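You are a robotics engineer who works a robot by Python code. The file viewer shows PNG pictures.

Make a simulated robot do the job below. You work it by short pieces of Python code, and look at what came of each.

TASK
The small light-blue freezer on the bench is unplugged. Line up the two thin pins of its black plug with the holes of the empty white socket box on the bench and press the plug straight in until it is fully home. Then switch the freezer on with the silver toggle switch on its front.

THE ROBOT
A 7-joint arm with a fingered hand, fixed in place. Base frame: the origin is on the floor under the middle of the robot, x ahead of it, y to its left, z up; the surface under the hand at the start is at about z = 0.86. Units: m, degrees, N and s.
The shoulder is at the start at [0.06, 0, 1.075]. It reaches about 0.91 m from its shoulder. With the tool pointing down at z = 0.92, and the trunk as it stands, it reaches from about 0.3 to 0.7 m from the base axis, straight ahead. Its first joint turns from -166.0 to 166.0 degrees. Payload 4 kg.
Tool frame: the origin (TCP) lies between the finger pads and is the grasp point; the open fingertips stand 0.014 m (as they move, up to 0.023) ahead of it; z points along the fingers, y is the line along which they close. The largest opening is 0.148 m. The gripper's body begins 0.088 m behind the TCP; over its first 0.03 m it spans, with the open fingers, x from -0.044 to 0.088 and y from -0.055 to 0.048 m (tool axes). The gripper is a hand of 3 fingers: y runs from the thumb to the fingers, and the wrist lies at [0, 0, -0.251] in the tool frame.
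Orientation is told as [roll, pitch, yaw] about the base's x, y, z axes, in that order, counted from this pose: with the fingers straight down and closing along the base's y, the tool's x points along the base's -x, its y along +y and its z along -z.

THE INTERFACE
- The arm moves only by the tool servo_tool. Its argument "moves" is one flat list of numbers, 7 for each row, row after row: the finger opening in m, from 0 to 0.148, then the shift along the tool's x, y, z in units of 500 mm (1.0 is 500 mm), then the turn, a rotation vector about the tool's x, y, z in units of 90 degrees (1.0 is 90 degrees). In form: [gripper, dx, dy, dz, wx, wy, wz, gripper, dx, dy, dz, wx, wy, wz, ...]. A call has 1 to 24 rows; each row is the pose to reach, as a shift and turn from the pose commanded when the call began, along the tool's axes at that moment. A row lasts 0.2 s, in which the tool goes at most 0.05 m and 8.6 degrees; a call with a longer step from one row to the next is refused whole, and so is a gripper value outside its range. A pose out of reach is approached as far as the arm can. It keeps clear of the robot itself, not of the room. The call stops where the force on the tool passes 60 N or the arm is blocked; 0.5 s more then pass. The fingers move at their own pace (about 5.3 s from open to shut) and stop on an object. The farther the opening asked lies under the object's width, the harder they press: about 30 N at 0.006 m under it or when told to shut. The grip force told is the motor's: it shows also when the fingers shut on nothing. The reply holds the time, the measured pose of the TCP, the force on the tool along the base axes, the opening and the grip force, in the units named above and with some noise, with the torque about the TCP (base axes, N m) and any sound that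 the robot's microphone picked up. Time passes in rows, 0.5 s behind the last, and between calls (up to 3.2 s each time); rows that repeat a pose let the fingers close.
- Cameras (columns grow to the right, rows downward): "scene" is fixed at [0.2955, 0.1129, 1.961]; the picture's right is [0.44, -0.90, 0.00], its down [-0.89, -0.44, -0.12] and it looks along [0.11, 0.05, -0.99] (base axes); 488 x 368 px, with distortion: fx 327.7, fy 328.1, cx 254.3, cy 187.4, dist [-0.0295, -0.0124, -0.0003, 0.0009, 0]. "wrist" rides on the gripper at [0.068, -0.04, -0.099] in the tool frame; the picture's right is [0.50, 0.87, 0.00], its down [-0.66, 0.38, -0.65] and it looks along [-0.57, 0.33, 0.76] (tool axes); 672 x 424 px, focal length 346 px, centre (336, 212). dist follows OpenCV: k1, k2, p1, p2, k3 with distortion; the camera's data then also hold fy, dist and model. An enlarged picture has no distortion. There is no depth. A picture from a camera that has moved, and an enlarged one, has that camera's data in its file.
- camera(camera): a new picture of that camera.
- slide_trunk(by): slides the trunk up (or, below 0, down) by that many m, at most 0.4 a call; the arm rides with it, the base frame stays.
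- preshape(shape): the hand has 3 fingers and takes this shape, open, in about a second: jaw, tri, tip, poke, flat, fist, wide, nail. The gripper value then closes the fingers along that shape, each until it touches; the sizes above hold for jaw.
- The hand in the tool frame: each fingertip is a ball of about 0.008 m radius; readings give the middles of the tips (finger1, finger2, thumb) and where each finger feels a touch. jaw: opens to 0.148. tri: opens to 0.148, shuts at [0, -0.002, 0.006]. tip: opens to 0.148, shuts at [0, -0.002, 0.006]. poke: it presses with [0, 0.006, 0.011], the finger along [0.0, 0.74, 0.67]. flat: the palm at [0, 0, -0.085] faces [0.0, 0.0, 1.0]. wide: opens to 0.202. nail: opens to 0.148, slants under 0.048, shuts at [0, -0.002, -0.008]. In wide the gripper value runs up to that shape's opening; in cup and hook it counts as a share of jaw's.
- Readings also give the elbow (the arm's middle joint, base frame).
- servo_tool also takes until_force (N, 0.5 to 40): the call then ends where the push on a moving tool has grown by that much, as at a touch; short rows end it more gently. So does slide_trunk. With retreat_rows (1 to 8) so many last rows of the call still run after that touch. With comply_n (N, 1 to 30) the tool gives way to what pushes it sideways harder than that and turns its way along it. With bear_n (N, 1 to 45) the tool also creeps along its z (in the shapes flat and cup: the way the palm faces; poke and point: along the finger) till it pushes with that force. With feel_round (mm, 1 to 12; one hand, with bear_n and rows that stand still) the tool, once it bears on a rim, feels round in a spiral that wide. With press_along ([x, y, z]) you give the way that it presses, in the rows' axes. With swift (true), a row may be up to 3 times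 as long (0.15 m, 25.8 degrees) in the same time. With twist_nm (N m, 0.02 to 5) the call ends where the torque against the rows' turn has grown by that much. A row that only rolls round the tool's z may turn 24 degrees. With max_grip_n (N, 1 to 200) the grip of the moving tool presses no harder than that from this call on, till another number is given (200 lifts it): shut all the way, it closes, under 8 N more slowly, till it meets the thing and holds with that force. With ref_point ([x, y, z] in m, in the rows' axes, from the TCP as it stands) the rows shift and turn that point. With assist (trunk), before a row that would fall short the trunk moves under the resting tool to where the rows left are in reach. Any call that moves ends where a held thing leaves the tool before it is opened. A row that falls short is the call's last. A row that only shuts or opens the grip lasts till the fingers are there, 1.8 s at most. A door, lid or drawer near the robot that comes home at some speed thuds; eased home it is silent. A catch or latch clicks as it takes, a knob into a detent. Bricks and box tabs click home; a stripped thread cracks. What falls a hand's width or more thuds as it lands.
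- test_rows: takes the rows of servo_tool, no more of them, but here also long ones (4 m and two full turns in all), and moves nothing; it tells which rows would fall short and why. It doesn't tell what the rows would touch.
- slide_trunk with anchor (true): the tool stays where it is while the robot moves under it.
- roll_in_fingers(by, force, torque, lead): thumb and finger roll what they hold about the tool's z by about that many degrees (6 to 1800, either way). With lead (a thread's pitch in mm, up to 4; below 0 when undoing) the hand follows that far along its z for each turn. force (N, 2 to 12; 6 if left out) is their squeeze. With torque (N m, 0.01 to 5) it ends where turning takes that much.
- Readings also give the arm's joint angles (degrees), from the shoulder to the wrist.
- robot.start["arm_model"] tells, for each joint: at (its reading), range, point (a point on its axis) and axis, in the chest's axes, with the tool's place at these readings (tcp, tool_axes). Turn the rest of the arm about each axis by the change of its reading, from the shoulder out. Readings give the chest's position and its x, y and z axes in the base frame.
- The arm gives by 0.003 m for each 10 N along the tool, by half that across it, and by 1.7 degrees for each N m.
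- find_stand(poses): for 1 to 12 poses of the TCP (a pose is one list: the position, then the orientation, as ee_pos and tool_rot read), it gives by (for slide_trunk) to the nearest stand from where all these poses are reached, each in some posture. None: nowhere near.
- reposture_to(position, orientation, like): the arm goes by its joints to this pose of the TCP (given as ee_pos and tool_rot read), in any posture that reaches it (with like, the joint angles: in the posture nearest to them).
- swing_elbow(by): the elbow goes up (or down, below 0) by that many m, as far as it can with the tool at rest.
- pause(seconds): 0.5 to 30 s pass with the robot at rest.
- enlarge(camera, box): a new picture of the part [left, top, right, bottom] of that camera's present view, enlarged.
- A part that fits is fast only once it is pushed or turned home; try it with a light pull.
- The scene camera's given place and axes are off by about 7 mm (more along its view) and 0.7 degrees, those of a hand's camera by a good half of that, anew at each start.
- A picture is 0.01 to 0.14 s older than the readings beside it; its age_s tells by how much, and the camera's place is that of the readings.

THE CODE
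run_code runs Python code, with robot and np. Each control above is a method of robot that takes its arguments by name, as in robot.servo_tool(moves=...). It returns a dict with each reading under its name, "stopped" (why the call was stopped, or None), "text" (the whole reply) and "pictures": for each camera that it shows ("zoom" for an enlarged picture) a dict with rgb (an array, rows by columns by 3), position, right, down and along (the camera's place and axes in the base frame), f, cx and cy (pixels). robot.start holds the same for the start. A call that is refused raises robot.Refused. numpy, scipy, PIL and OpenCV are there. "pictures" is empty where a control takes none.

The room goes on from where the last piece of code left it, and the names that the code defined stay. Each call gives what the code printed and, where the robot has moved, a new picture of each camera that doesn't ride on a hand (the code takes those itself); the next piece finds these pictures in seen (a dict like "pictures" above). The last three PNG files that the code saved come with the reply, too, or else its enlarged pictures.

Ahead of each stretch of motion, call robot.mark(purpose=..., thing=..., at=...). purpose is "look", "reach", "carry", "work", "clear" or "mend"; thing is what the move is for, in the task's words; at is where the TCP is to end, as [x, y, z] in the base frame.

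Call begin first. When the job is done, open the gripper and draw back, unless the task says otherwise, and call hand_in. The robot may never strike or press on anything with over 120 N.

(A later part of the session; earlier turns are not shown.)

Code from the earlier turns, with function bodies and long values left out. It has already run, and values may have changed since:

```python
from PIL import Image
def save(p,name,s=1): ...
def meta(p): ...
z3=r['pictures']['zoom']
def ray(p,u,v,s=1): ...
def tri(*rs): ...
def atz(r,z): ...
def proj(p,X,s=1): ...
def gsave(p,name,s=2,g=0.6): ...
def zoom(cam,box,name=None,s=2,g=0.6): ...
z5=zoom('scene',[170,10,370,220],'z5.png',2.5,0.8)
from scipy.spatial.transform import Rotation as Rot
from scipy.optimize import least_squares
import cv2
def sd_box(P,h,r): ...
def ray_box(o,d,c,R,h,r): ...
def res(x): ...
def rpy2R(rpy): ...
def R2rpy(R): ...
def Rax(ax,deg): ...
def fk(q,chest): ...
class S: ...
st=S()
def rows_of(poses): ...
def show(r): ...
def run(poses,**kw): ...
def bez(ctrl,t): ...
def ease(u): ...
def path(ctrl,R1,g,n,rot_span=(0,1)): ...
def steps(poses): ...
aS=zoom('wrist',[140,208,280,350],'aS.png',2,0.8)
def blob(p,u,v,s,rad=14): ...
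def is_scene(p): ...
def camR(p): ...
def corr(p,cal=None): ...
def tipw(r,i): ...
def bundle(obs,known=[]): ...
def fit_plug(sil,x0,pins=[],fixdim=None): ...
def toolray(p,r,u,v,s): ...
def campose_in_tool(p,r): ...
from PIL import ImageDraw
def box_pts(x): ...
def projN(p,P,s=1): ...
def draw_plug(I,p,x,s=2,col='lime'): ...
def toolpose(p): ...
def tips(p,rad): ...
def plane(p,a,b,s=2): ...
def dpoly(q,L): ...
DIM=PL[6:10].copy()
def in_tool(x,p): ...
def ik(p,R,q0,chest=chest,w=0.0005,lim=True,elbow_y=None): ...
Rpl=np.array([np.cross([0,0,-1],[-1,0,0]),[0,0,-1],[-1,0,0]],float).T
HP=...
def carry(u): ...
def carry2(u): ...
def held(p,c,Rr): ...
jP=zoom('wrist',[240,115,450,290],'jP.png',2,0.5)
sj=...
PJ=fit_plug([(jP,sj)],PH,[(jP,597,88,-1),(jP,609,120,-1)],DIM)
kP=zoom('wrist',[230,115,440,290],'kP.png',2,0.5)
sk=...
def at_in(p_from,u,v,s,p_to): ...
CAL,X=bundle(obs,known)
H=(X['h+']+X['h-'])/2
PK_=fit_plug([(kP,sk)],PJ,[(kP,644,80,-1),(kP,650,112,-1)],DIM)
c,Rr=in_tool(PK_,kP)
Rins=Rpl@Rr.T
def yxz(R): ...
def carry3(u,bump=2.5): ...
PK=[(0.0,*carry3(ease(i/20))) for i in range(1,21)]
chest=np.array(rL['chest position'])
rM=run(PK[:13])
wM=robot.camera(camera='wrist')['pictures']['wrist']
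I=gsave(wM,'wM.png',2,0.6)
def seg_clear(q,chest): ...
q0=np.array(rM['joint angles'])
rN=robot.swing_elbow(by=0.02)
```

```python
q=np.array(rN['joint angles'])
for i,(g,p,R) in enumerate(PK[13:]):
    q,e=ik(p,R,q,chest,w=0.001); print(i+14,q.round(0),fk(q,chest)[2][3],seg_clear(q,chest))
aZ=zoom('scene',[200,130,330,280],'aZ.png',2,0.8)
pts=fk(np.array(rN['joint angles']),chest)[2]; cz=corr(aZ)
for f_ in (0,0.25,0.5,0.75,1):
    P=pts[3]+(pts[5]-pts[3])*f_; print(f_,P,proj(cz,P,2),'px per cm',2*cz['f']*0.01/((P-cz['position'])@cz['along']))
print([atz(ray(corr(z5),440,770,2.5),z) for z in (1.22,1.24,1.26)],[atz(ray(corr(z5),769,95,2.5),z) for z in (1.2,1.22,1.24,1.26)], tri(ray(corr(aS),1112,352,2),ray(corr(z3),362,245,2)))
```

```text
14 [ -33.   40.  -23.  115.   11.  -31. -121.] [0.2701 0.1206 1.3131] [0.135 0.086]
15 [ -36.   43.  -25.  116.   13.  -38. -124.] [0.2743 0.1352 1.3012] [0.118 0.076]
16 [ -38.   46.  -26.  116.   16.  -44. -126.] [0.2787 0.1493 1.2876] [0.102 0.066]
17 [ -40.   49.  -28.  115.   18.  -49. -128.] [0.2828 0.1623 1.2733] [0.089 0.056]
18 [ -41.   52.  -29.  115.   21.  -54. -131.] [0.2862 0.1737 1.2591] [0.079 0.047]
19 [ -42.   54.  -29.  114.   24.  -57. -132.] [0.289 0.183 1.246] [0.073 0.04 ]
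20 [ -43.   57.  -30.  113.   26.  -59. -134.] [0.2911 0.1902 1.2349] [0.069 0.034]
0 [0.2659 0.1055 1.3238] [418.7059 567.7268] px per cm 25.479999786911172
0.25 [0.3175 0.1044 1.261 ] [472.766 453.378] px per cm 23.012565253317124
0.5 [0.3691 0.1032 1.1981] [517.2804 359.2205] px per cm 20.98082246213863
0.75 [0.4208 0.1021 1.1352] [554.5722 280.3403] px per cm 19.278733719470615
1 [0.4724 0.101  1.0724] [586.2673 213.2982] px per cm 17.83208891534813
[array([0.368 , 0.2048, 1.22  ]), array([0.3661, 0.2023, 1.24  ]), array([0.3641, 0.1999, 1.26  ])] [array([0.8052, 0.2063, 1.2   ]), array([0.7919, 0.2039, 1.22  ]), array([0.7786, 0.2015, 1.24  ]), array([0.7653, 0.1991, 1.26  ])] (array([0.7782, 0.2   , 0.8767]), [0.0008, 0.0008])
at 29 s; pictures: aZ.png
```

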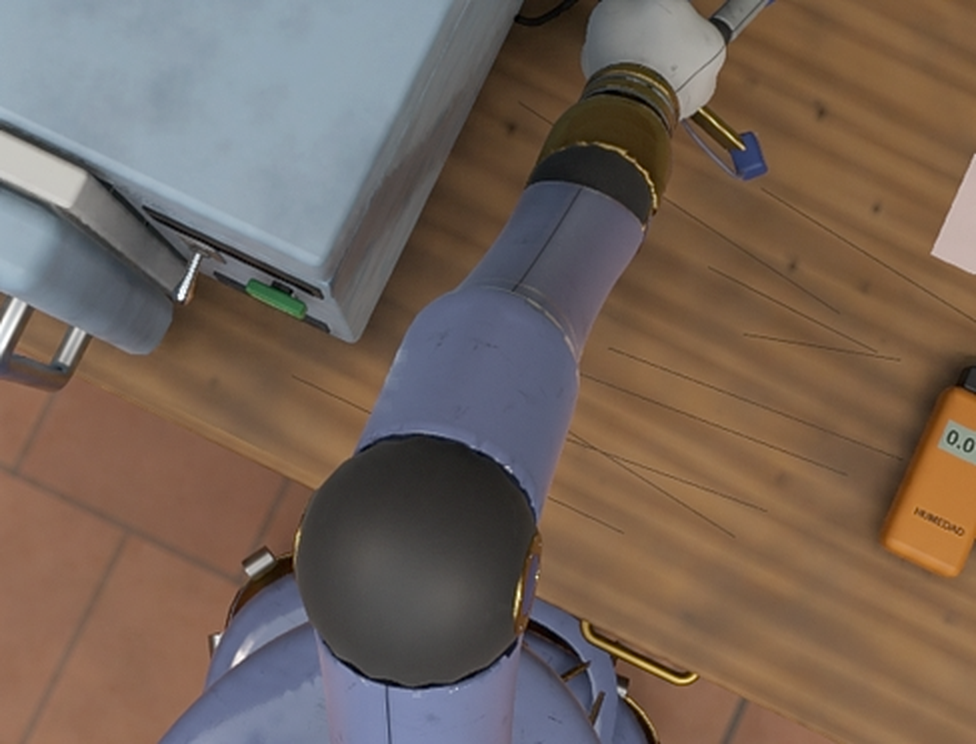

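```python
robot.mark(purpose='carry',thing='black plug',at=[float(a) for a in PK[-1][1]])
rO=run(PK[13:16])
rO=robot.swing_elbow(by=0.03); show(rO); print(st.p,R2rpy(st.R))
q=np.array(rO['joint angles'])
for i,(g,p,R) in enumerate(PK[16:]+[(0,PK[-1][1]+[0.018,0,0],Rins),(0,PK[-1][1]+[0.036,0,0],Rins)]):
    q,e=ik(p,R,q,chest,w=0.001); print(i+17,q.round(0),fk(q,chest)[2][3],seg_clear(q,chest))
wO=robot.camera(camera='wrist')['pictures']['wrist']; I=gsave(wO,'wO.png',2,0.6); draw_plug(I,wO,held(wO,c,Rr)); I.save('wO.png')
```

```text
time_s: 29.9
ee_pos: [0.687, 0.1105, 0.9323]
tool_rot: [-64.6, -37.8, 73.2]
force: [-1.2, 2.2, -1.6]
moment: [0.02, 0.08, 0.03]
gripper_width: 0.0394
gripper_force: 18.8
shape: jaw
fingertips: [[0.0247, 0.0171, 0.0047], [-0.0183, 0.0093, 0.0051], [0.0003, -0.0268, 0.0048]]
touch: [[0.0218, 0.0128, 0.0053], [-0.0139, 0.0066, 0.0046], [0.002, -0.0225, 0.0058]]
joint angles: [-36.6, 44.8, -24.8, 116.2, 15.9, -44.3, -127.9]
elbow: [0.2761, 0.1403, 1.2919]
joints allow a turn about the tool's z of: [360.0, -160.0]
trunk travel left (down, up): [-0.511, 0.079]
chest position: [0.0001, 0.0002, 1.0764]
chest axes: [[1.0, 0.0, -0.0001], [0.0, 1.0, -0.0003], [0.0001, 0.0003, 1.0]]
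time_s: 30.7
ee_pos: [0.6873, 0.1102, 0.932]
tool_rot: [-64.7, -37.8, 73.2]
force: [-1.6, 1.8, -1.0]
moment: [0.08, 0.03, 0.0]
gripper_width: 0.0394
gripper_force: 17.8
shape: jaw
fingertips: [[0.0249, 0.0162, 0.0043], [-0.0183, 0.0093, 0.0051], [0.0003, -0.0268, 0.0048]]
touch: [[0.023, 0.0129, 0.005], [-0.0129, 0.0075, 0.0052], [0.0027, -0.0228, 0.0058]]
joint angles: [-32.0, 43.7, -19.2, 116.1, 17.5, -45.5, -132.7]
elbow: [0.2862, 0.1262, 1.2962]
out of reach, approached as far as the arm can: row 1
trunk travel left (down, up): [-0.511, 0.079]
chest position: [0.0001, 0.0003, 1.0768]
chest axes: [[1.0, 0.0001, -0.0001], [-0.0001, 1.0, -0.0004], [0.0001, 0.0004, 1.0]]
[0.6888 0.1091 0.9311] [-64.8053 -37.8843  73.2965]
17 [ -34.   47.  -20.  115.   19.  -51. -135.] [0.2915 0.1383 1.2814] [0.097 0.07 ]
18 [ -35.   50.  -21.  115.   21.  -56. -137.] [0.2961 0.1488 1.2684] [0.083 0.061]
19 [ -36.   52.  -22.  114.   23.  -59. -138.] [0.2999 0.1576 1.2563] [0.073 0.054]
20 [ -37.   54.  -22.  113.   25.  -62. -140.] [0.3028 0.1646 1.2459] [0.067 0.048]
21 [ -36.   55.  -23.  109.   25.  -60. -140.] [0.3087 0.1619 1.2398] [0.063 0.048]
22 [ -35.   57.  -23.  105.   24.  -57. -141.] [0.3147 0.1591 1.233 ] [0.06  0.048]
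at 31 s; pictures: scene, wO.png
```

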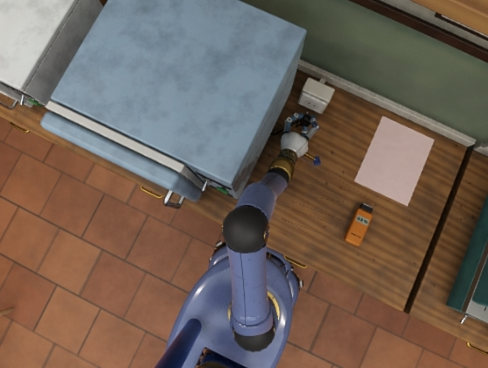

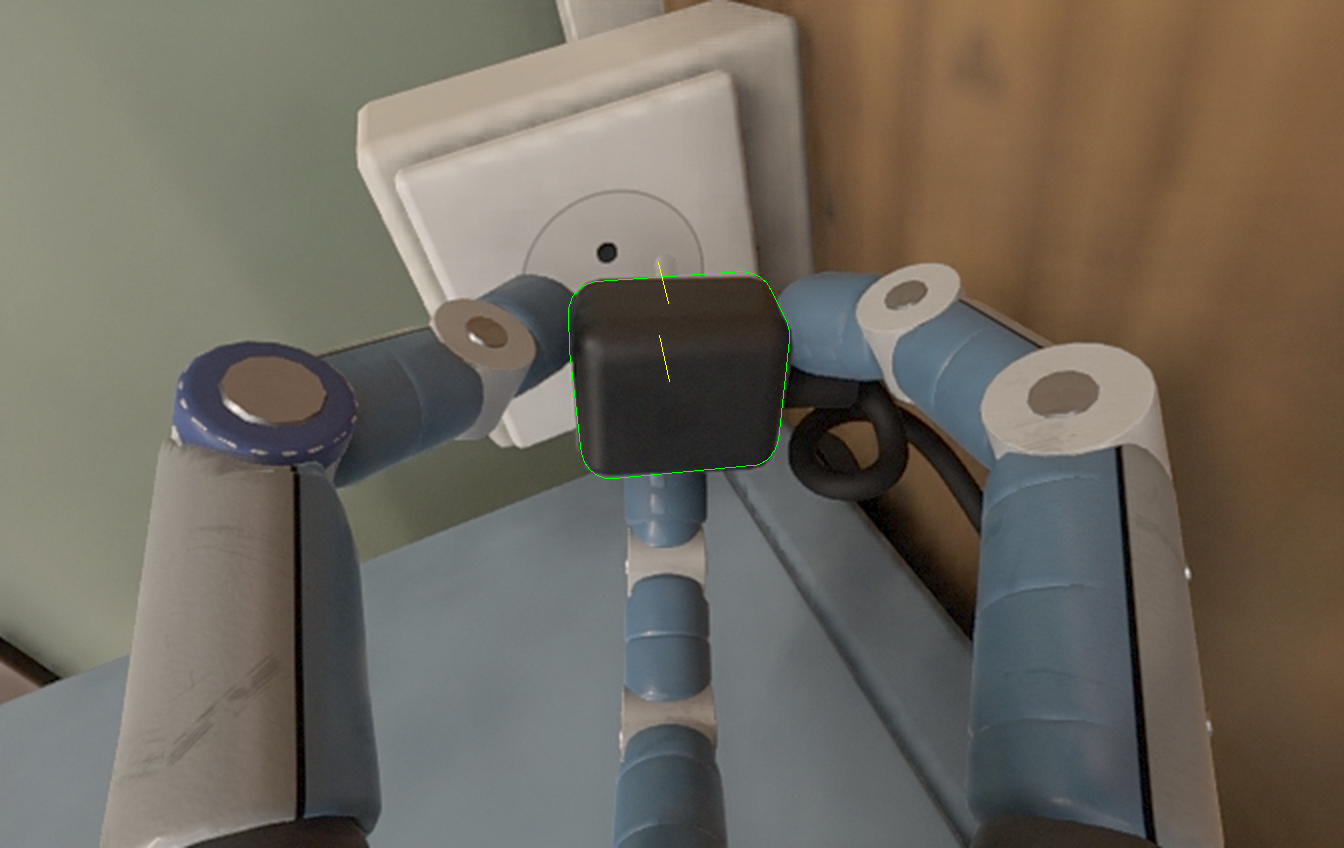

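```python
from scipy.ndimage import map_coordinates, gaussian_filter
def auto_sil(p,x,excl=lambda u,v:False,rng=9,n=90):
    uv=projN(corr(p),box_pts(x),1); h=cv2.convexHull(uv.astype('float32'))[:,0].astype(float); h=np.vstack([h,h[:1]])
    L=np.r_[0,np.cumsum(np.linalg.norm(np.diff(h,axis=0),axis=1))]; f=lambda s:np.array([np.interp(s%L[-1],L,h[:,0]),np.interp(s%L[-1],L,h[:,1])])
    im=gaussian_filter(np.asarray(p['rgb']).astype(float).mean(2),0.8); out=[]; ctr=h.mean(0)
    for s in np.linspace(0,L[-1],n,endpoint=False):
        a=f(s); t=f(s+3)-f(s-3); t/=np.linalg.norm(t); nn=np.array([t[1],-t[0]]); nn*=np.sign(nn@(a-ctr))
        if excl(*(a*2)): continue
        ds=np.arange(-rng,rng+.01,0.25); prof=np.mean([map_coordinates(im,[(a+k*t)[1]+ds*nn[1]-.5,(a+k*t)[0]+ds*nn[0]-.5],order=1) for k in(-2,-1,0,1,2)],0)
        g=np.gradient(gaussian_filter(prof,2)); i=g.argmax()
        if 2<i<len(ds)-3 and g[i]>0.8: out.append(tuple((a+ds[i]*nn)*2))
    return out
oP=zoom('wrist',[240,100,440,260],'oP.png',2,0.5)
x=held(oP,c,Rr)
ex_=lambda u,v: 205<v<570 and (u<450 or u>880)
for it in range(2):
    so=auto_sil(oP,x,ex_); x=fit_plug([(oP,so)],x,[],DIM)
I=gsave(oP,'oP.png',2,0.5); draw_plug(I,oP,x); d=ImageDraw.Draw(I)
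for u,v in so: d.ellipse([u-2,v-2,u+2,v+2],fill='red')
I.save('oP.png')
c2,Rr2=in_tool(x,oP); print(c,c2,np.degrees(Rot.from_matrix(Rr.T@Rr2).as_rotvec()))
Rins=Rpl@Rr2.T; ppre=H-[0.031+0.018,0,-0.001]-Rins@c2
qa=np.array(rO['joint angles']); qb,e=ik(ppre,Rins,qa,chest,elbow_y=0.09); print(ppre,R2rpy(Rins),qb,e)
for u in np.linspace(0,1,6):
    t,R,pts=fk(qa+(qb-qa)*u,chest); W=HP@R.T+t; print(t,seg_clear(qa+(qb-qa)*u,chest),W[:,1].max().round(3),W[:,2].min().round(3))
```

```text
[ 0.6933  0.1091  0.9283 -0.8023 -1.2015  1.2251] [-45.9664 -68.8411  70.1947] max 0.21099517594265135 rms 0.07498247648871509
[ 0.6932  0.1089  0.9284 -0.7884 -1.2562  1.2322] [-45.1705 -71.9744  70.6012] max 0.9959724643627023 rms 0.1668231064301561
[0.0008 0.0002 0.0058] [0.0003 0.0003 0.0067] [ 1.2677 -9.7953 -2.2736]
[0.6951 0.1161 0.9287] [-83.9802 -27.7756  74.7515] [ -17.0769   53.6463    7.6639  108.6747   36.067   -73.4696 -167.6497] 0.0004754717038664458
[0.6874 0.1088 0.9319] [0.114 0.079] 0.179 0.885
[0.6929 0.1183 0.93  ] [0.107 0.076] 0.19 0.879
[0.6965 0.1238 0.929 ] [0.102 0.064] 0.196 0.876
[0.6981 0.1251 0.9286] [0.101 0.053] 0.2 0.873
[0.6977 0.1224 0.9286] [0.104 0.041] 0.204 0.872
[0.6951 0.116  0.9287] [0.111 0.029] 0.209 0.871
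at 31 s; pictures: oP.png
```

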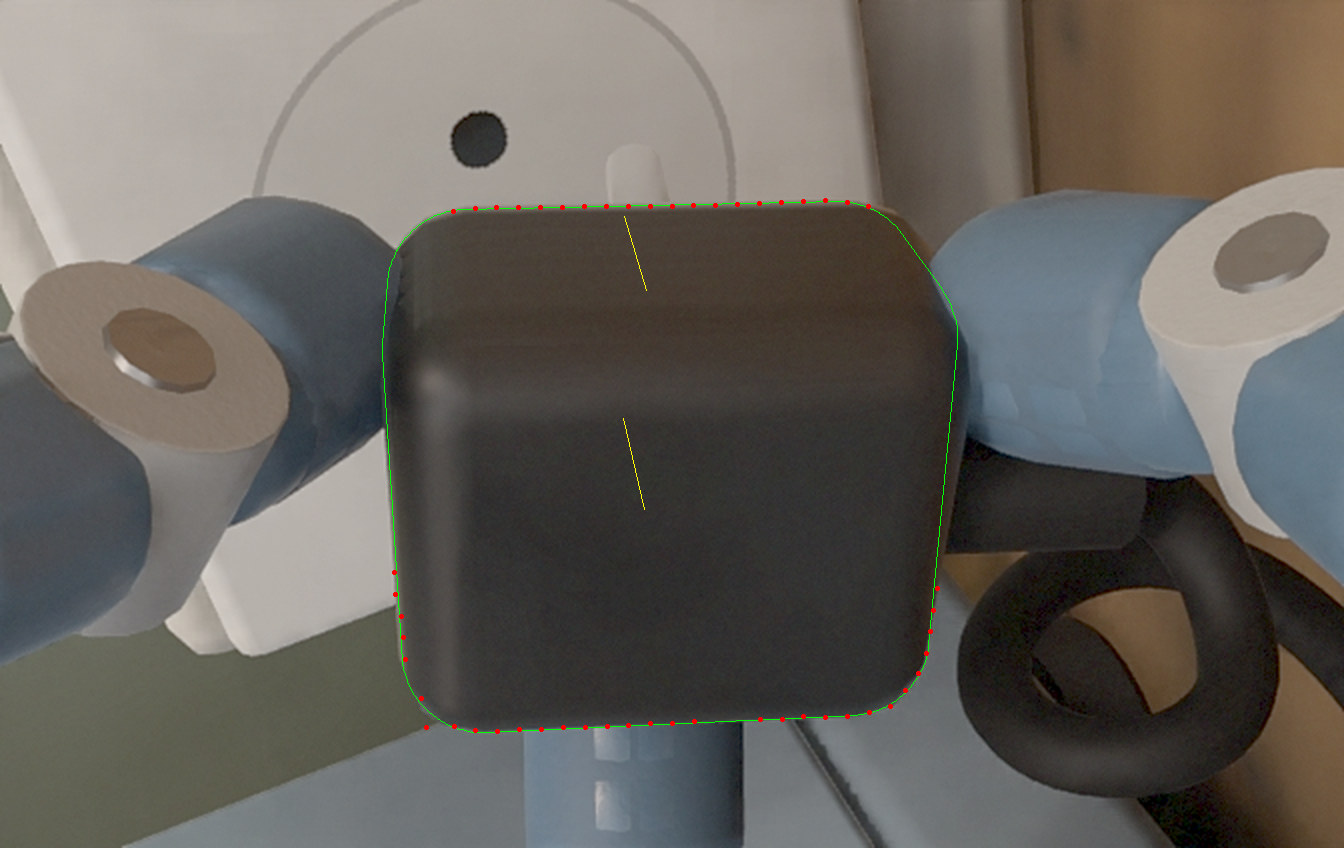

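```python
def fit2(sil,x0,tipsobs=[],verbose=True):
    rays=[(ray(corr(p),*a,2),is_scene(p)) for p,L in sil for a in L]
    trs=[(ray(corr(p),u,v,2),sx,is_scene(p)) for p,u,v,sx in tipsobs]
    Rb=Rot.from_rotvec(x0[3:6]).as_matrix()
    def res(x):
        R=Rb@Rot.from_rotvec(x[3:6]).as_matrix()
        out=[ray_box(o+sc*x[6:9],d,x[:3],R,DIM[:3],DIM[3])*(0.5 if sc else 1) for (o,d),sc in rays]
        for (o,d),sx,sc in trs: out+=list(np.cross(x[:3]+R@[sx*0.0095,0,-0.029]-o-sc*x[6:9],d)*(1 if sc else 3))
        out+=list(x[6:9]*0.03)
        return np.array(out)*1000
    s=least_squares(res,np.r_[x0[:3],np.zeros(6)],x_scale=[.001]*3+[.03]*3+[.001]*3,loss='soft_l1',f_scale=0.2,diff_step=None)
    if verbose: print('rms',np.sqrt((s.fun**2).mean()).round(3),'scene off',s.x[6:])
    return np.r_[s.x[:3],Rot.from_matrix(Rb@Rot.from_rotvec(s.x[3:6]).as_matrix()).as_rotvec(),DIM]
so=[a for a in so if not(a[0]<440 and a[1]>715)]+[(388,450),(391,500),(960,450),(947,545),(915,228),(893,209),(420,224)]
x=fit2([(oP,so)],held(oP,c,Rr),[(oP,634,171,-1)])
c2,Rr2=in_tool(x,oP); print(c,c2,np.degrees(Rot.from_matrix(Rr.T@Rr2).as_rotvec()))
xk=fit2([(kP,sk)],PK_,[(kP,645,85,-1)]); print('on bench',Rot.from_rotvec(xk[3:6]).as_euler('xyz',degrees=True))
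xk=fit2([(jP,sj)],PJ,[(jP,597,89,-1)]); print('on bench',Rot.from_rotvec(xk[3:6]).as_euler('xyz',degrees=True))
I=gsave(oP,'oP.png',2,0.5); draw_plug(I,oP,x); I.save('oP.png')
oS=zoom('scene',[275,88,335,138]); I=gsave(oS,'oS.png',2,0.55); draw_plug(I,oS,x); I.save('oS.png')
```

```text
rms 0.094 scene off [0. 0. 0.]
[0.0008 0.0002 0.0058] [0.0008 0.0004 0.0056] [ 1.7577  1.321  -2.0683]
rms 0.131 scene off [0. 0. 0.]
on bench [-4.6017 -1.8037 20.2302]
rms 0.114 scene off [0. 0. 0.]
on bench [-5.4907 -1.1962 19.9526]
at 31 s; pictures: oP.png, oS.png
```

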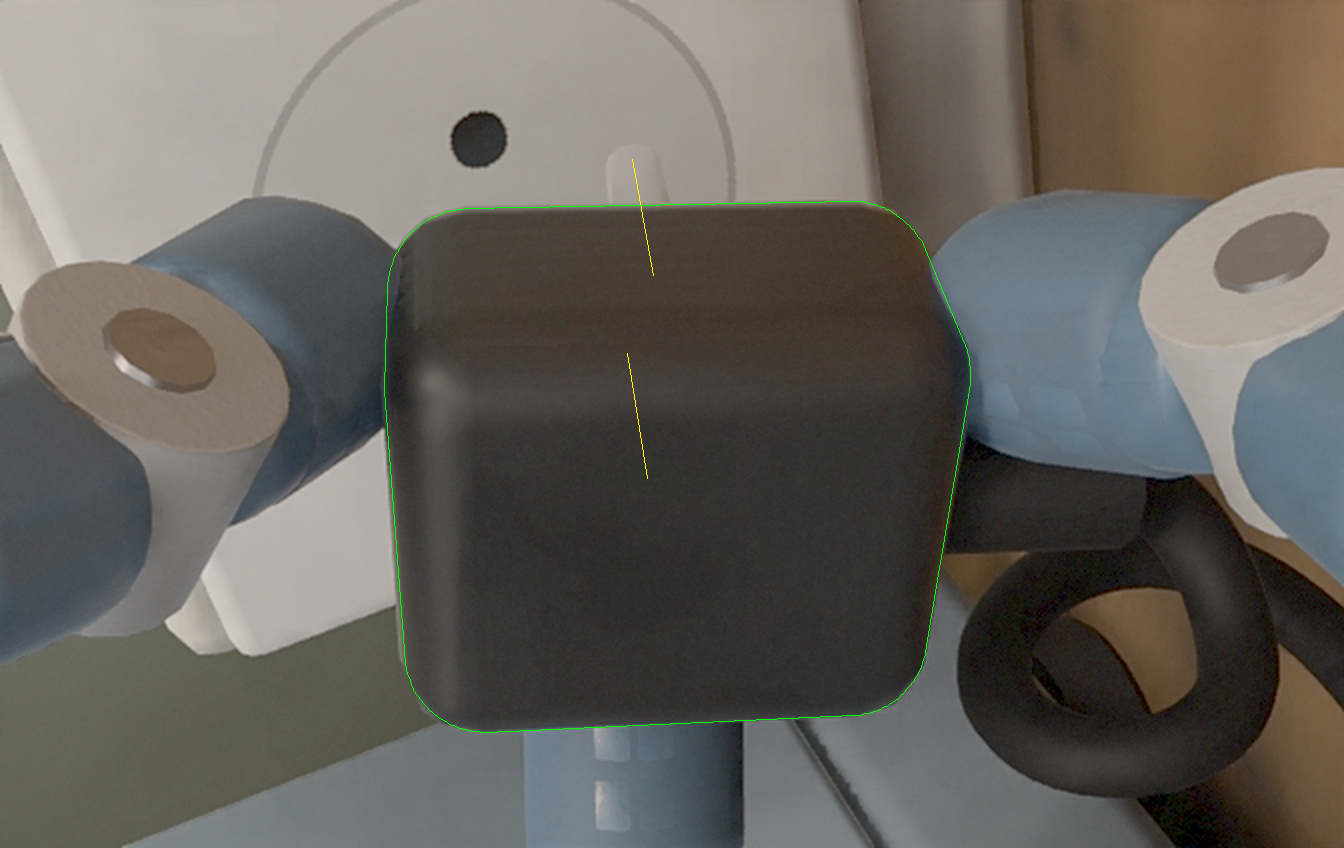

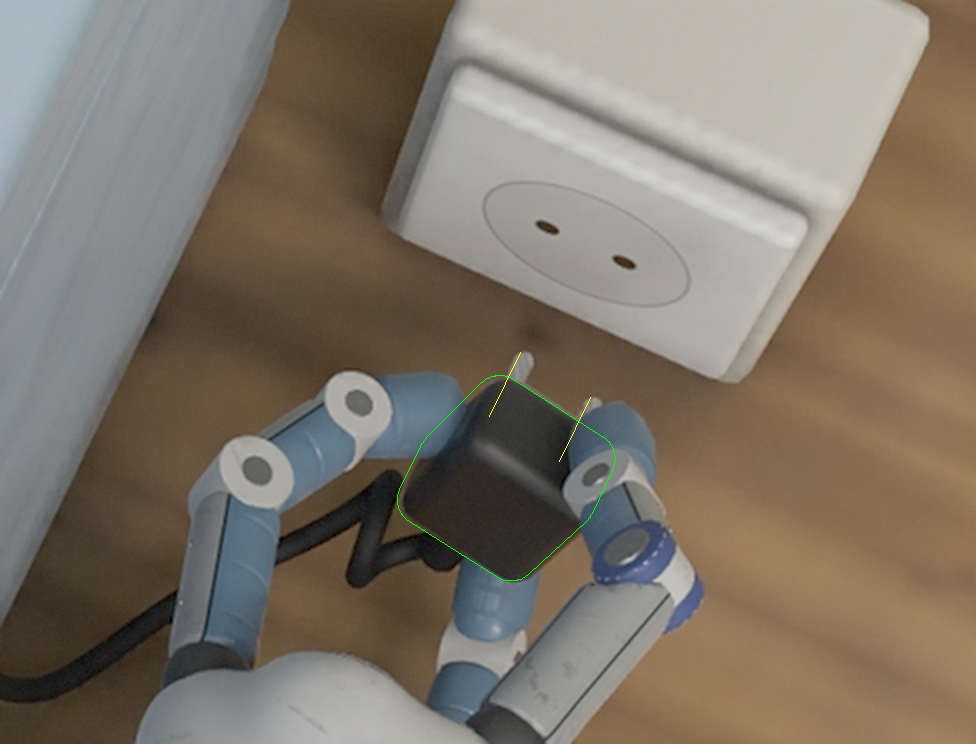

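```python
c,Rr=c2,Rr2
Rins=Rpl@Rr.T; ppre=H-[0.031+0.014,0,0]-Rins@c
qb,e=ik(ppre,Rins,qa,chest,elbow_y=0.105); print(ppre,R2rpy(Rins),qb,e)
for u in np.linspace(0,1,6):
    t,R,pts=fk(qa+(qb-qa)*u,chest); W=HP@R.T+t; print(t,seg_clear(qa+(qb-qa)*u,chest),W[:,1].max().round(3),W[:,2].min().round(3))
q=qa.copy()
for g,p,R in path([ppre],Rins,0,5)+[(0,ppre+[0.017,0,0],Rins),(0,ppre+[0.035,0,0],Rins)]:
    q,e=ik(p,R,q,chest,w=0.001); print(q.round(0),fk(q,chest)[2][3],seg_clear(q,chest))
```

```text
[0.7    0.1152 0.9278] [-84.2865 -27.8673  86.0188] [ -22.0486   52.6247   -5.6773  112.4556   20.7236  -69.2873 -153.0646] 0.000221102174360018
[0.6874 0.1088 0.9319] [0.114 0.079] 0.179 0.885
[0.692  0.1124 0.9302] [0.107 0.08 ] 0.183 0.88
[0.6956 0.1149 0.929 ] [0.101 0.081] 0.185 0.877
[0.6981 0.1163 0.9281] [0.098 0.082] 0.187 0.874
[0.6996 0.1164 0.9278] [0.097 0.08 ] 0.187 0.871
[0.7001 0.1152 0.9279] [0.098 0.078] 0.186 0.87
[ -33.   46.  -20.  116.   18.  -49. -134.] [0.2893 0.1333 1.2872] [0.103 0.074]
[ -34.   48.  -21.  115.   20.  -53. -136.] [0.2939 0.1428 1.2755] [0.09  0.066]
[ -35.   51.  -22.  114.   22.  -58. -138.] [0.299  0.1528 1.2615] [0.077 0.058]
[ -36.   54.  -23.  113.   23.  -62. -139.] [0.3036 0.1611 1.248 ] [0.068 0.052]
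[ -37.   56.  -23.  112.   24.  -64. -140.] [0.3067 0.1664 1.2383] [0.063 0.047]
[ -36.   57.  -23.  109.   23.  -62. -141.] [0.3121 0.1636 1.2327] [0.06  0.047]
[ -35.   58.  -23.  105.   23.  -60. -141.] [0.318  0.1606 1.2261] [0.057 0.047]
at 31 s; pictures: none, as the robot has not moved
```

```python
ppre=H-[0.031+0.016,0,0]-Rins@c
qb,e=ik(ppre,Rins,qa,chest,elbow_y=0.105)
robot.mark(purpose='carry',thing='black plug',at=[float(a) for a in ppre])
rP=robot.reposture_to(position=[float(a) for a in ppre],orientation=[float(a) for a in R2rpy(Rins)],like=[float(a) for a in qb]); show(rP)
st.p=ppre.copy(); st.R=Rins.copy(); print(ppre,R2rpy(Rins))
wP=robot.camera(camera='wrist')['pictures']['wrist']; gsave(wP,'wP.png',2,0.6)
t,R=toolpose(wP); print(t,R2rpy(R))
pP=zoom('wrist',[240,100,440,260]); x=held(pP,c,Rr)
I=gsave(pP,'pP.png',2,0.6); draw_plug(I,pP,x); d=ImageDraw.Draw(I)
for k in('h+','h-'):
    u,v=proj(corr(pP),X[k],2); d.ellipse([u-3,v-3,u+3,v+3],fill='red')
I.save('pP.png')
pS=zoom('scene',[275,88,335,138]); I=gsave(pS,'pS.png',2,0.55); draw_plug(I,pS,x); I.save('pS.png')
```

```text
time_s: 31.7
ee_pos: [0.6973, 0.1165, 0.926]
tool_rot: [-83.9, -27.8, 85.8]
force: [-2.3, 3.6, -1.3]
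moment: [0.14, 0.13, -0.01]
gripper_width: 0.0394
gripper_force: 18.4
shape: jaw
fingertips: [[0.0249, 0.0162, 0.0043], [-0.0183, 0.0093, 0.0051], [0.0003, -0.0268, 0.0048]]
touch: [[0.0225, 0.0128, 0.0051], [-0.0151, 0.0067, 0.0052], [0.0027, -0.0229, 0.006]]
joint angles: [-24.3, 52.4, -8.2, 113.0, 21.2, -68.4, -151.4]
elbow: [0.3264, 0.1152, 1.2527]
trunk travel left (down, up): [-0.511, 0.079]
chest position: [-0.0004, 0.0011, 1.0748]
chest axes: [[1.0, 0.0001, -0.0001], [-0.0001, 1.0, -0.0003], [0.0001, 0.0003, 1.0]]
[0.698  0.1152 0.9278] [-84.2865 -27.8673  86.0188]
[0.697  0.1152 0.9276] [-83.8726 -27.6585  85.8927]
at 32 s; pictures: scene, wP.png, pP.png, pS.png
```

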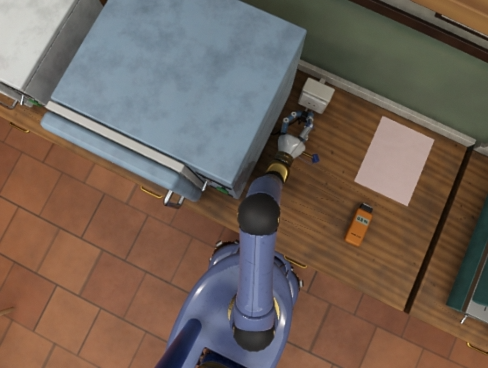

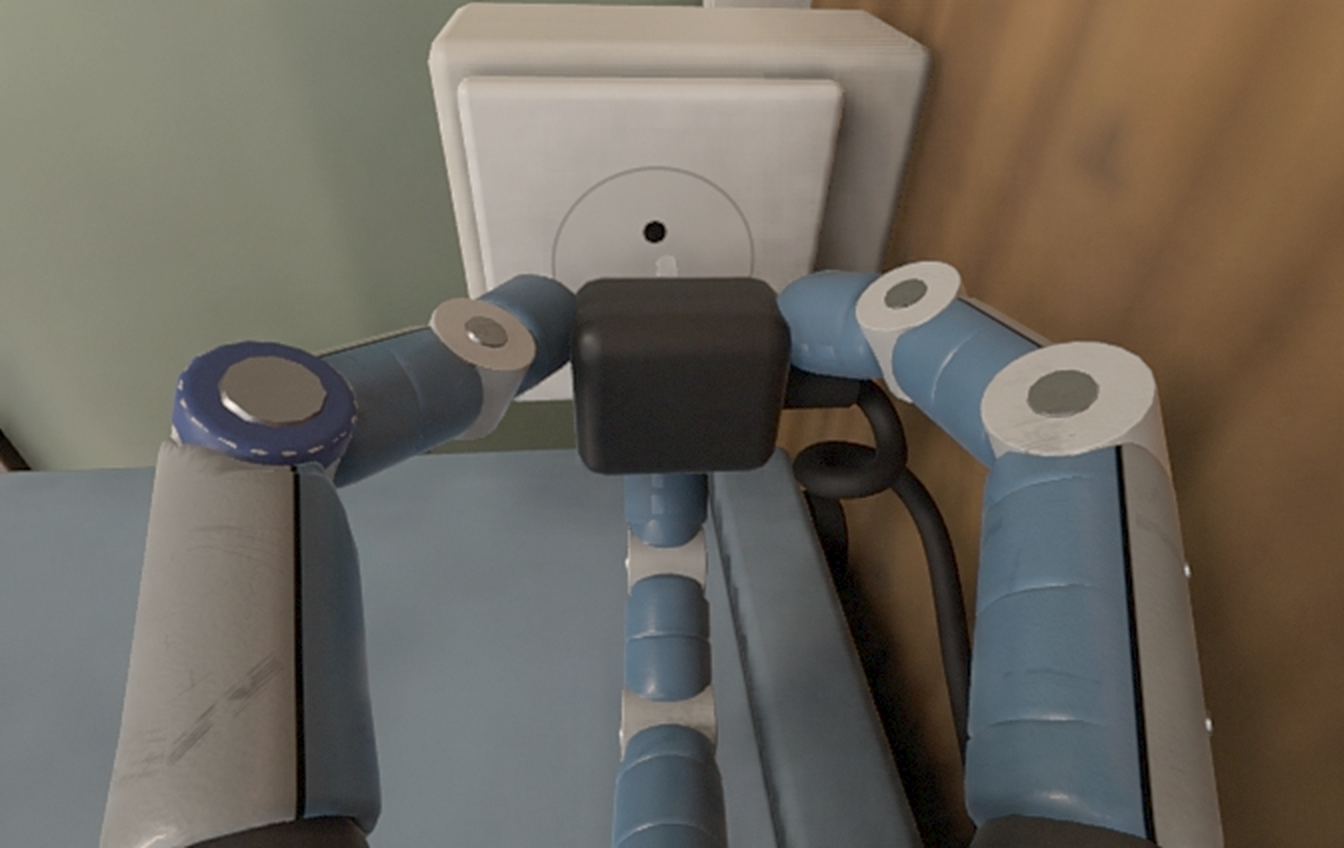

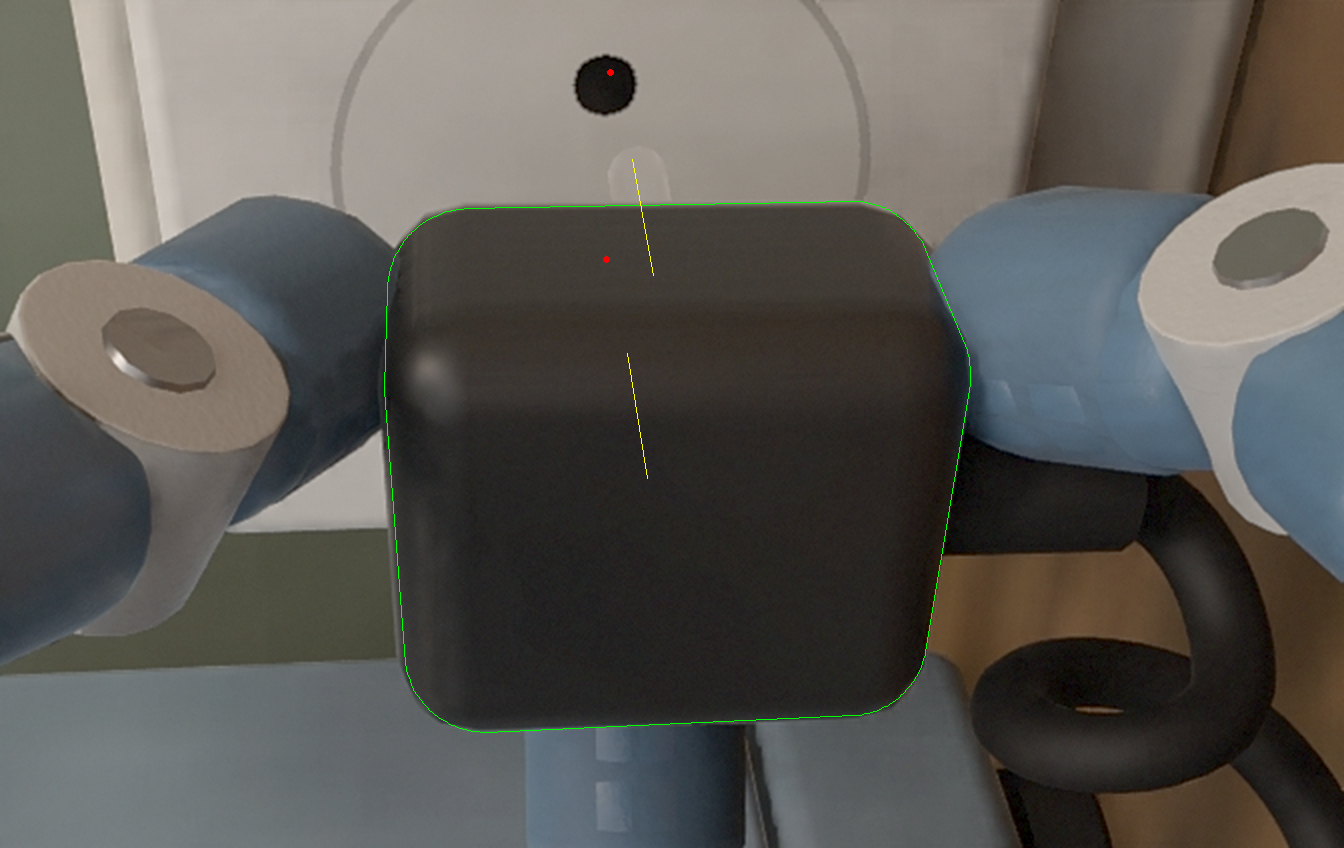

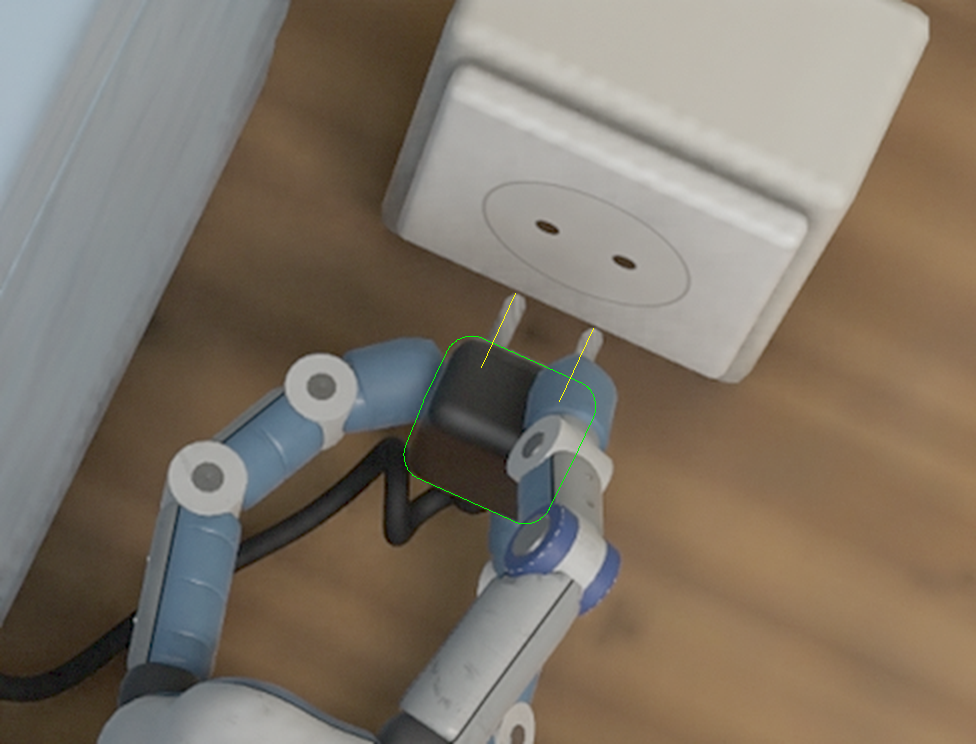

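```python
def measure(wz,tip_uv,hole_uv,sz,spins,x0):
    x=x0
    for it in range(2):
        so=auto_sil(wz,x,ex_,rng=6); x=fit2([(wz,so)],x,[(wz,*tip_uv,-1)],False)
    R=Rot.from_rotvec(x[3:6]).as_matrix()
    tip=x[:3]+R@[-0.0095,0,-0.029]
    o,d=ray(corr(wz),*blob(wz,*hole_uv,2,22)) if len(hole_uv)==2 else ray(corr(wz),*hole_uv); h=o+d*(H[0]-o[0])/d[0]
    print('tip',tip,'hole',h,'hole-tip',h-tip,'rot err (base)',np.degrees(Rot.from_matrix(R@Rpl.T).as_rotvec()))
    hs=[atz(ray(corr(sz),*blob(sz,u,v,2,8)),H[2]) for u,v in((547,227),(624,262))]
    ps=[atz(ray(corr(sz),u,v,2),H[2]+tip[2]-h[2]) for u,v in spins]
    print('scene hole-pin',[a-b for a,b in zip(hs,ps)])
    return x,h-tip
x,dd=measure(pP,(638,173),(605,85),pS,[(513,303),(592,338)],held(pP,c,Rr))
n,_=plane(wP,(470,78),(830,81)); d=np.cross(n,[1,0,0]); d/=d[2]; print('plate edge dir',d)
n,_=plane(pP,(480,208),(850,203)); d=np.cross(n,[1,0,0]); d/=d[2]; print('plug edge dir',d)
n,_=plane(pP,(490,732),(850,716)); d=np.cross(n,[1,0,0]); d/=d[2]; print('plug edge dir',d)
Image.open('pS.png'); I=gsave(pS,'t.png',2,0.8).crop((430,180,700,430)).resize((1080,1000),Image.BICUBIC); I.save('t.png')
```

```text
tip [0.7315 0.1052 0.9259] hole [0.7505 0.1062 0.927 ] hole-tip [0.019  0.0009 0.0011] rot err (base) [0.3649 0.9303 0.576 ]
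scene hole-pin [array([0.0189, 0.0002, 0.0011]), array([0.0187, 0.0006, 0.0011])]
plate edge dir [-0.     -0.0005  1.    ]
plug edge dir [-0.     -0.0071  1.    ]
plug edge dir [-0.     -0.0041  1.    ]
at 32 s; pictures: t.png
```

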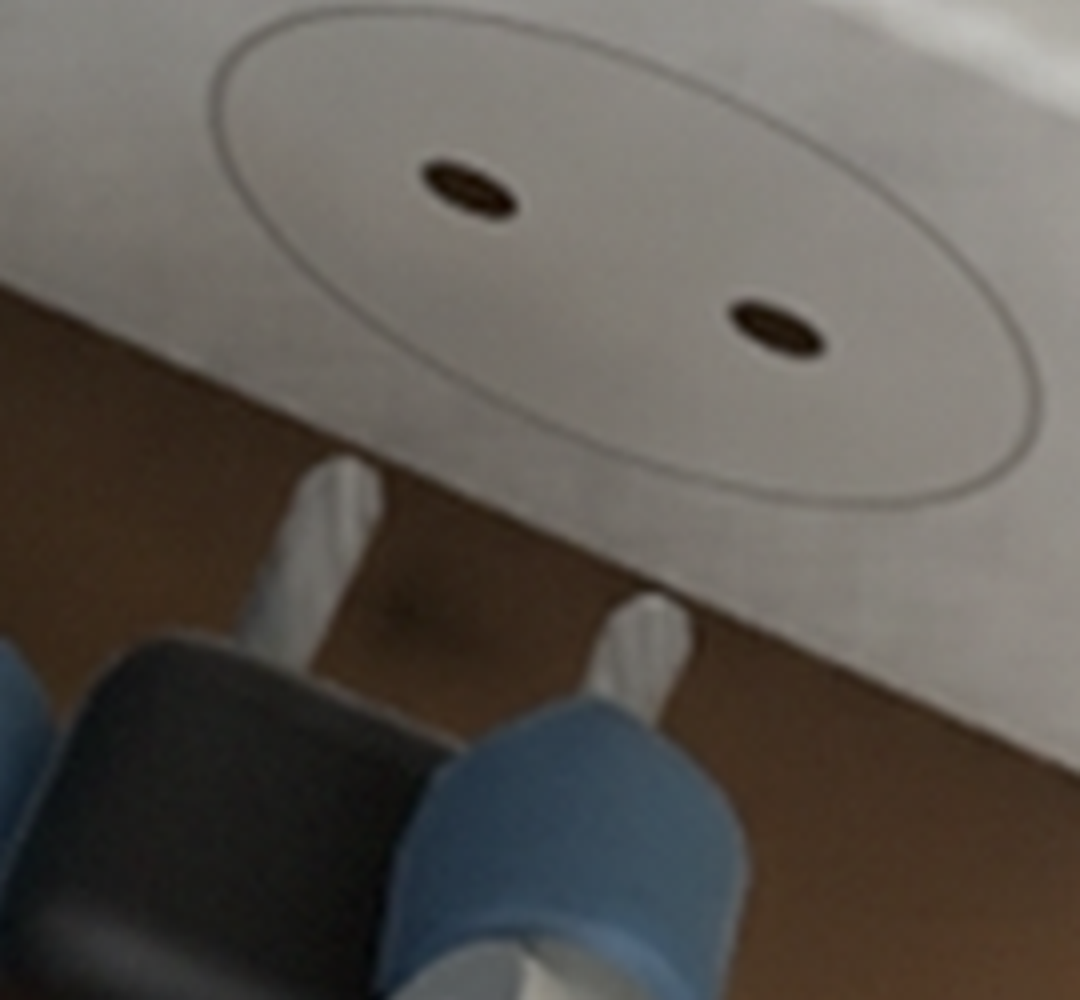

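```python
c,Rr=in_tool(x,pP)
tipT=c+Rr@[0,0,-0.029]
Rn=Rot.from_rotvec(-np.radians([0.35,1.0,0.5])).as_matrix()@st.R
pn=st.p+st.R@tipT+[0.0145,0.0002,0.0012]-Rn@tipT
robot.mark(purpose='carry',thing='black plug',at=[float(a) for a in pn])
rQ=run(path([pn],Rn,0.0,4),max_grip_n=27)
qP=zoom('wrist',[240,100,440,260],'qP.png',2,0.8)
qS=zoom('scene',[275,88,335,138],'qS.png',2,0.6); gsave(qS,'t.png',2,0.8).crop((430,180,700,430)).resize((1080,1000),Image.BICUBIC).save('t.png')
print(pn,toolpose(qP)[0])
```

```text
time_s: 32.9
ee_pos: [0.7128, 0.1168, 0.9262]
tool_rot: [-85.1, -27.5, 85.9]
force: [-3.3, 2.6, -0.9]
moment: [0.1, 0.18, 0.04]
gripper_width: 0.0386
gripper_force: 27.1
shape: jaw
fingertips: [[0.0249, 0.0162, 0.0043], [-0.0181, 0.0091, 0.0038], [0.0003, -0.0268, 0.0048]]
touch: [[0.0217, 0.0137, 0.0049], [-0.0141, 0.0074, 0.0047], [0.0018, -0.0221, 0.0063]]
joint angles: [-24.4, 54.2, -8.5, 109.4, 22.2, -67.6, -152.1]
elbow: [0.3292, 0.1165, 1.2426]
joints allow a turn about the tool's z of: [360.0, -130.0]
trunk travel left (down, up): [-0.511, 0.079]
chest position: [-0.0005, 0.0013, 1.0749]
chest axes: [[1.0, 0.0001, 0.0001], [-0.0001, 1.0, -0.0005], [-0.0001, 0.0005, 1.0]]
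[0.7125 0.1157 0.9284] [0.7122 0.1165 0.9271]
at 33 s; pictures: scene, qP.png, qS.png, t.png
```

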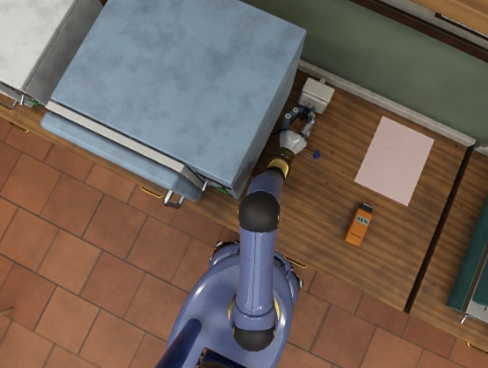

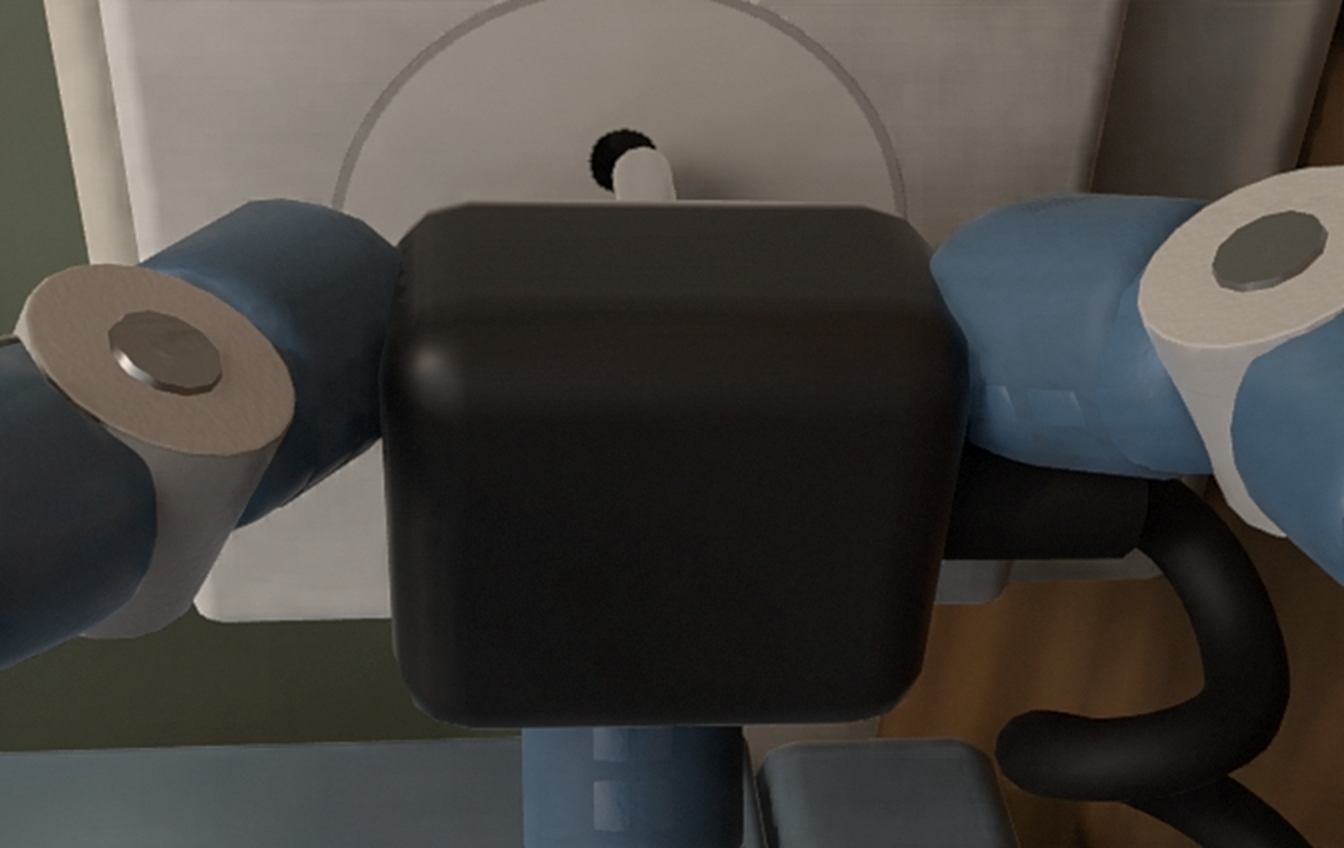

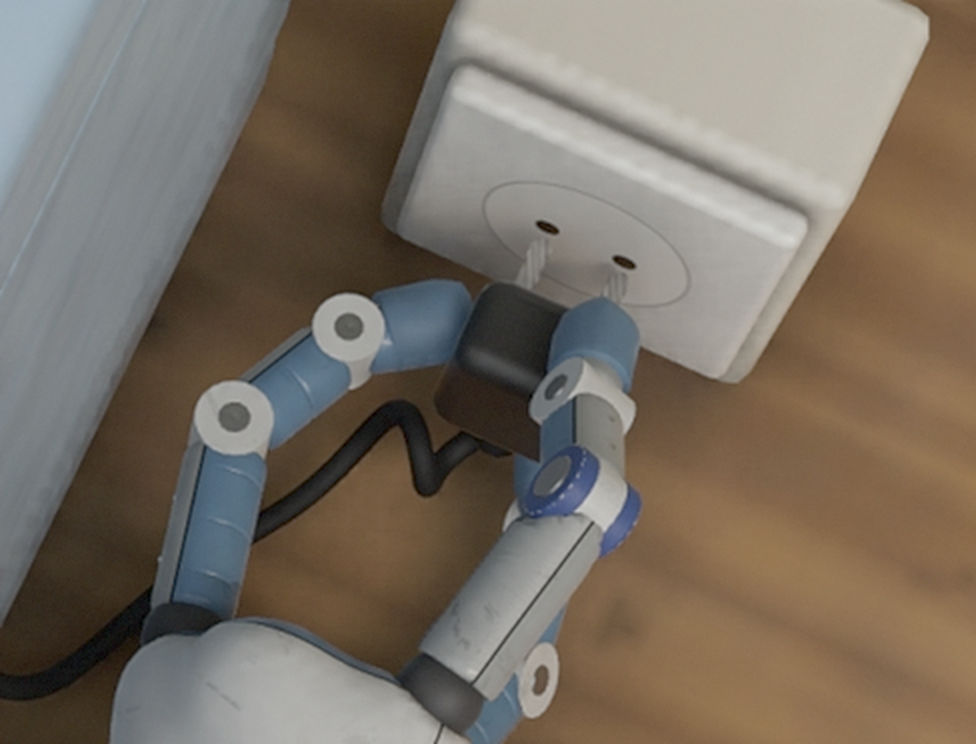

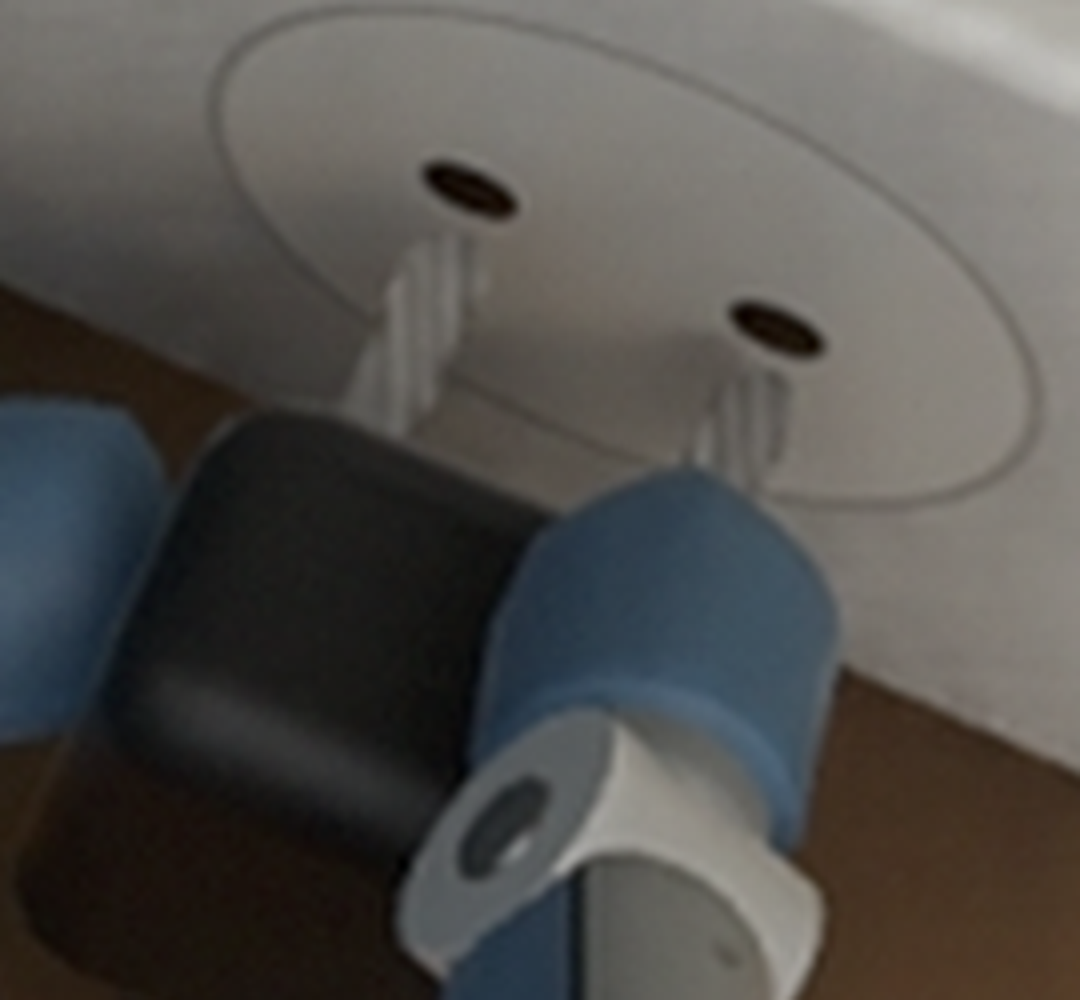

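```python
x,dd=measure(qP,(642,174),(623,160,2),qS,[(430+446/4,180+272/4),(430+750/4,180+408/4)],held(qP,c,Rr))
n,_=plane(qP,(480,202),(850,207)); d=np.cross(n,[1,0,0]); d/=d[2]; print('plug edge dir',d)
n,_=plane(qP,(490,727),(830,722)); d=np.cross(n,[1,0,0]); d/=d[2]; print('plug edge dir',d)
n,_=plane(qP,(0,753),(520,739)); d=np.cross(n,[0,1,0]); d/=d[2]; print('freezer edge dir',d)
```

```text
tip [0.7464 0.1062 0.9258] hole [0.7505 0.107  0.927 ] hole-tip [0.0041 0.0007 0.0013] rot err (base) [0.7772 0.2724 0.2564]
scene hole-pin [array([0.0043, 0.0007, 0.0013]), array([0.0035, 0.0007, 0.0013])]
plug edge dir [-0.     -0.0219  1.    ]
plug edge dir [-0.     -0.0219  1.    ]
freezer edge dir [ 0.0062 -0.      1.    ]
at 33 s; pictures: none, as the robot has not moved
```

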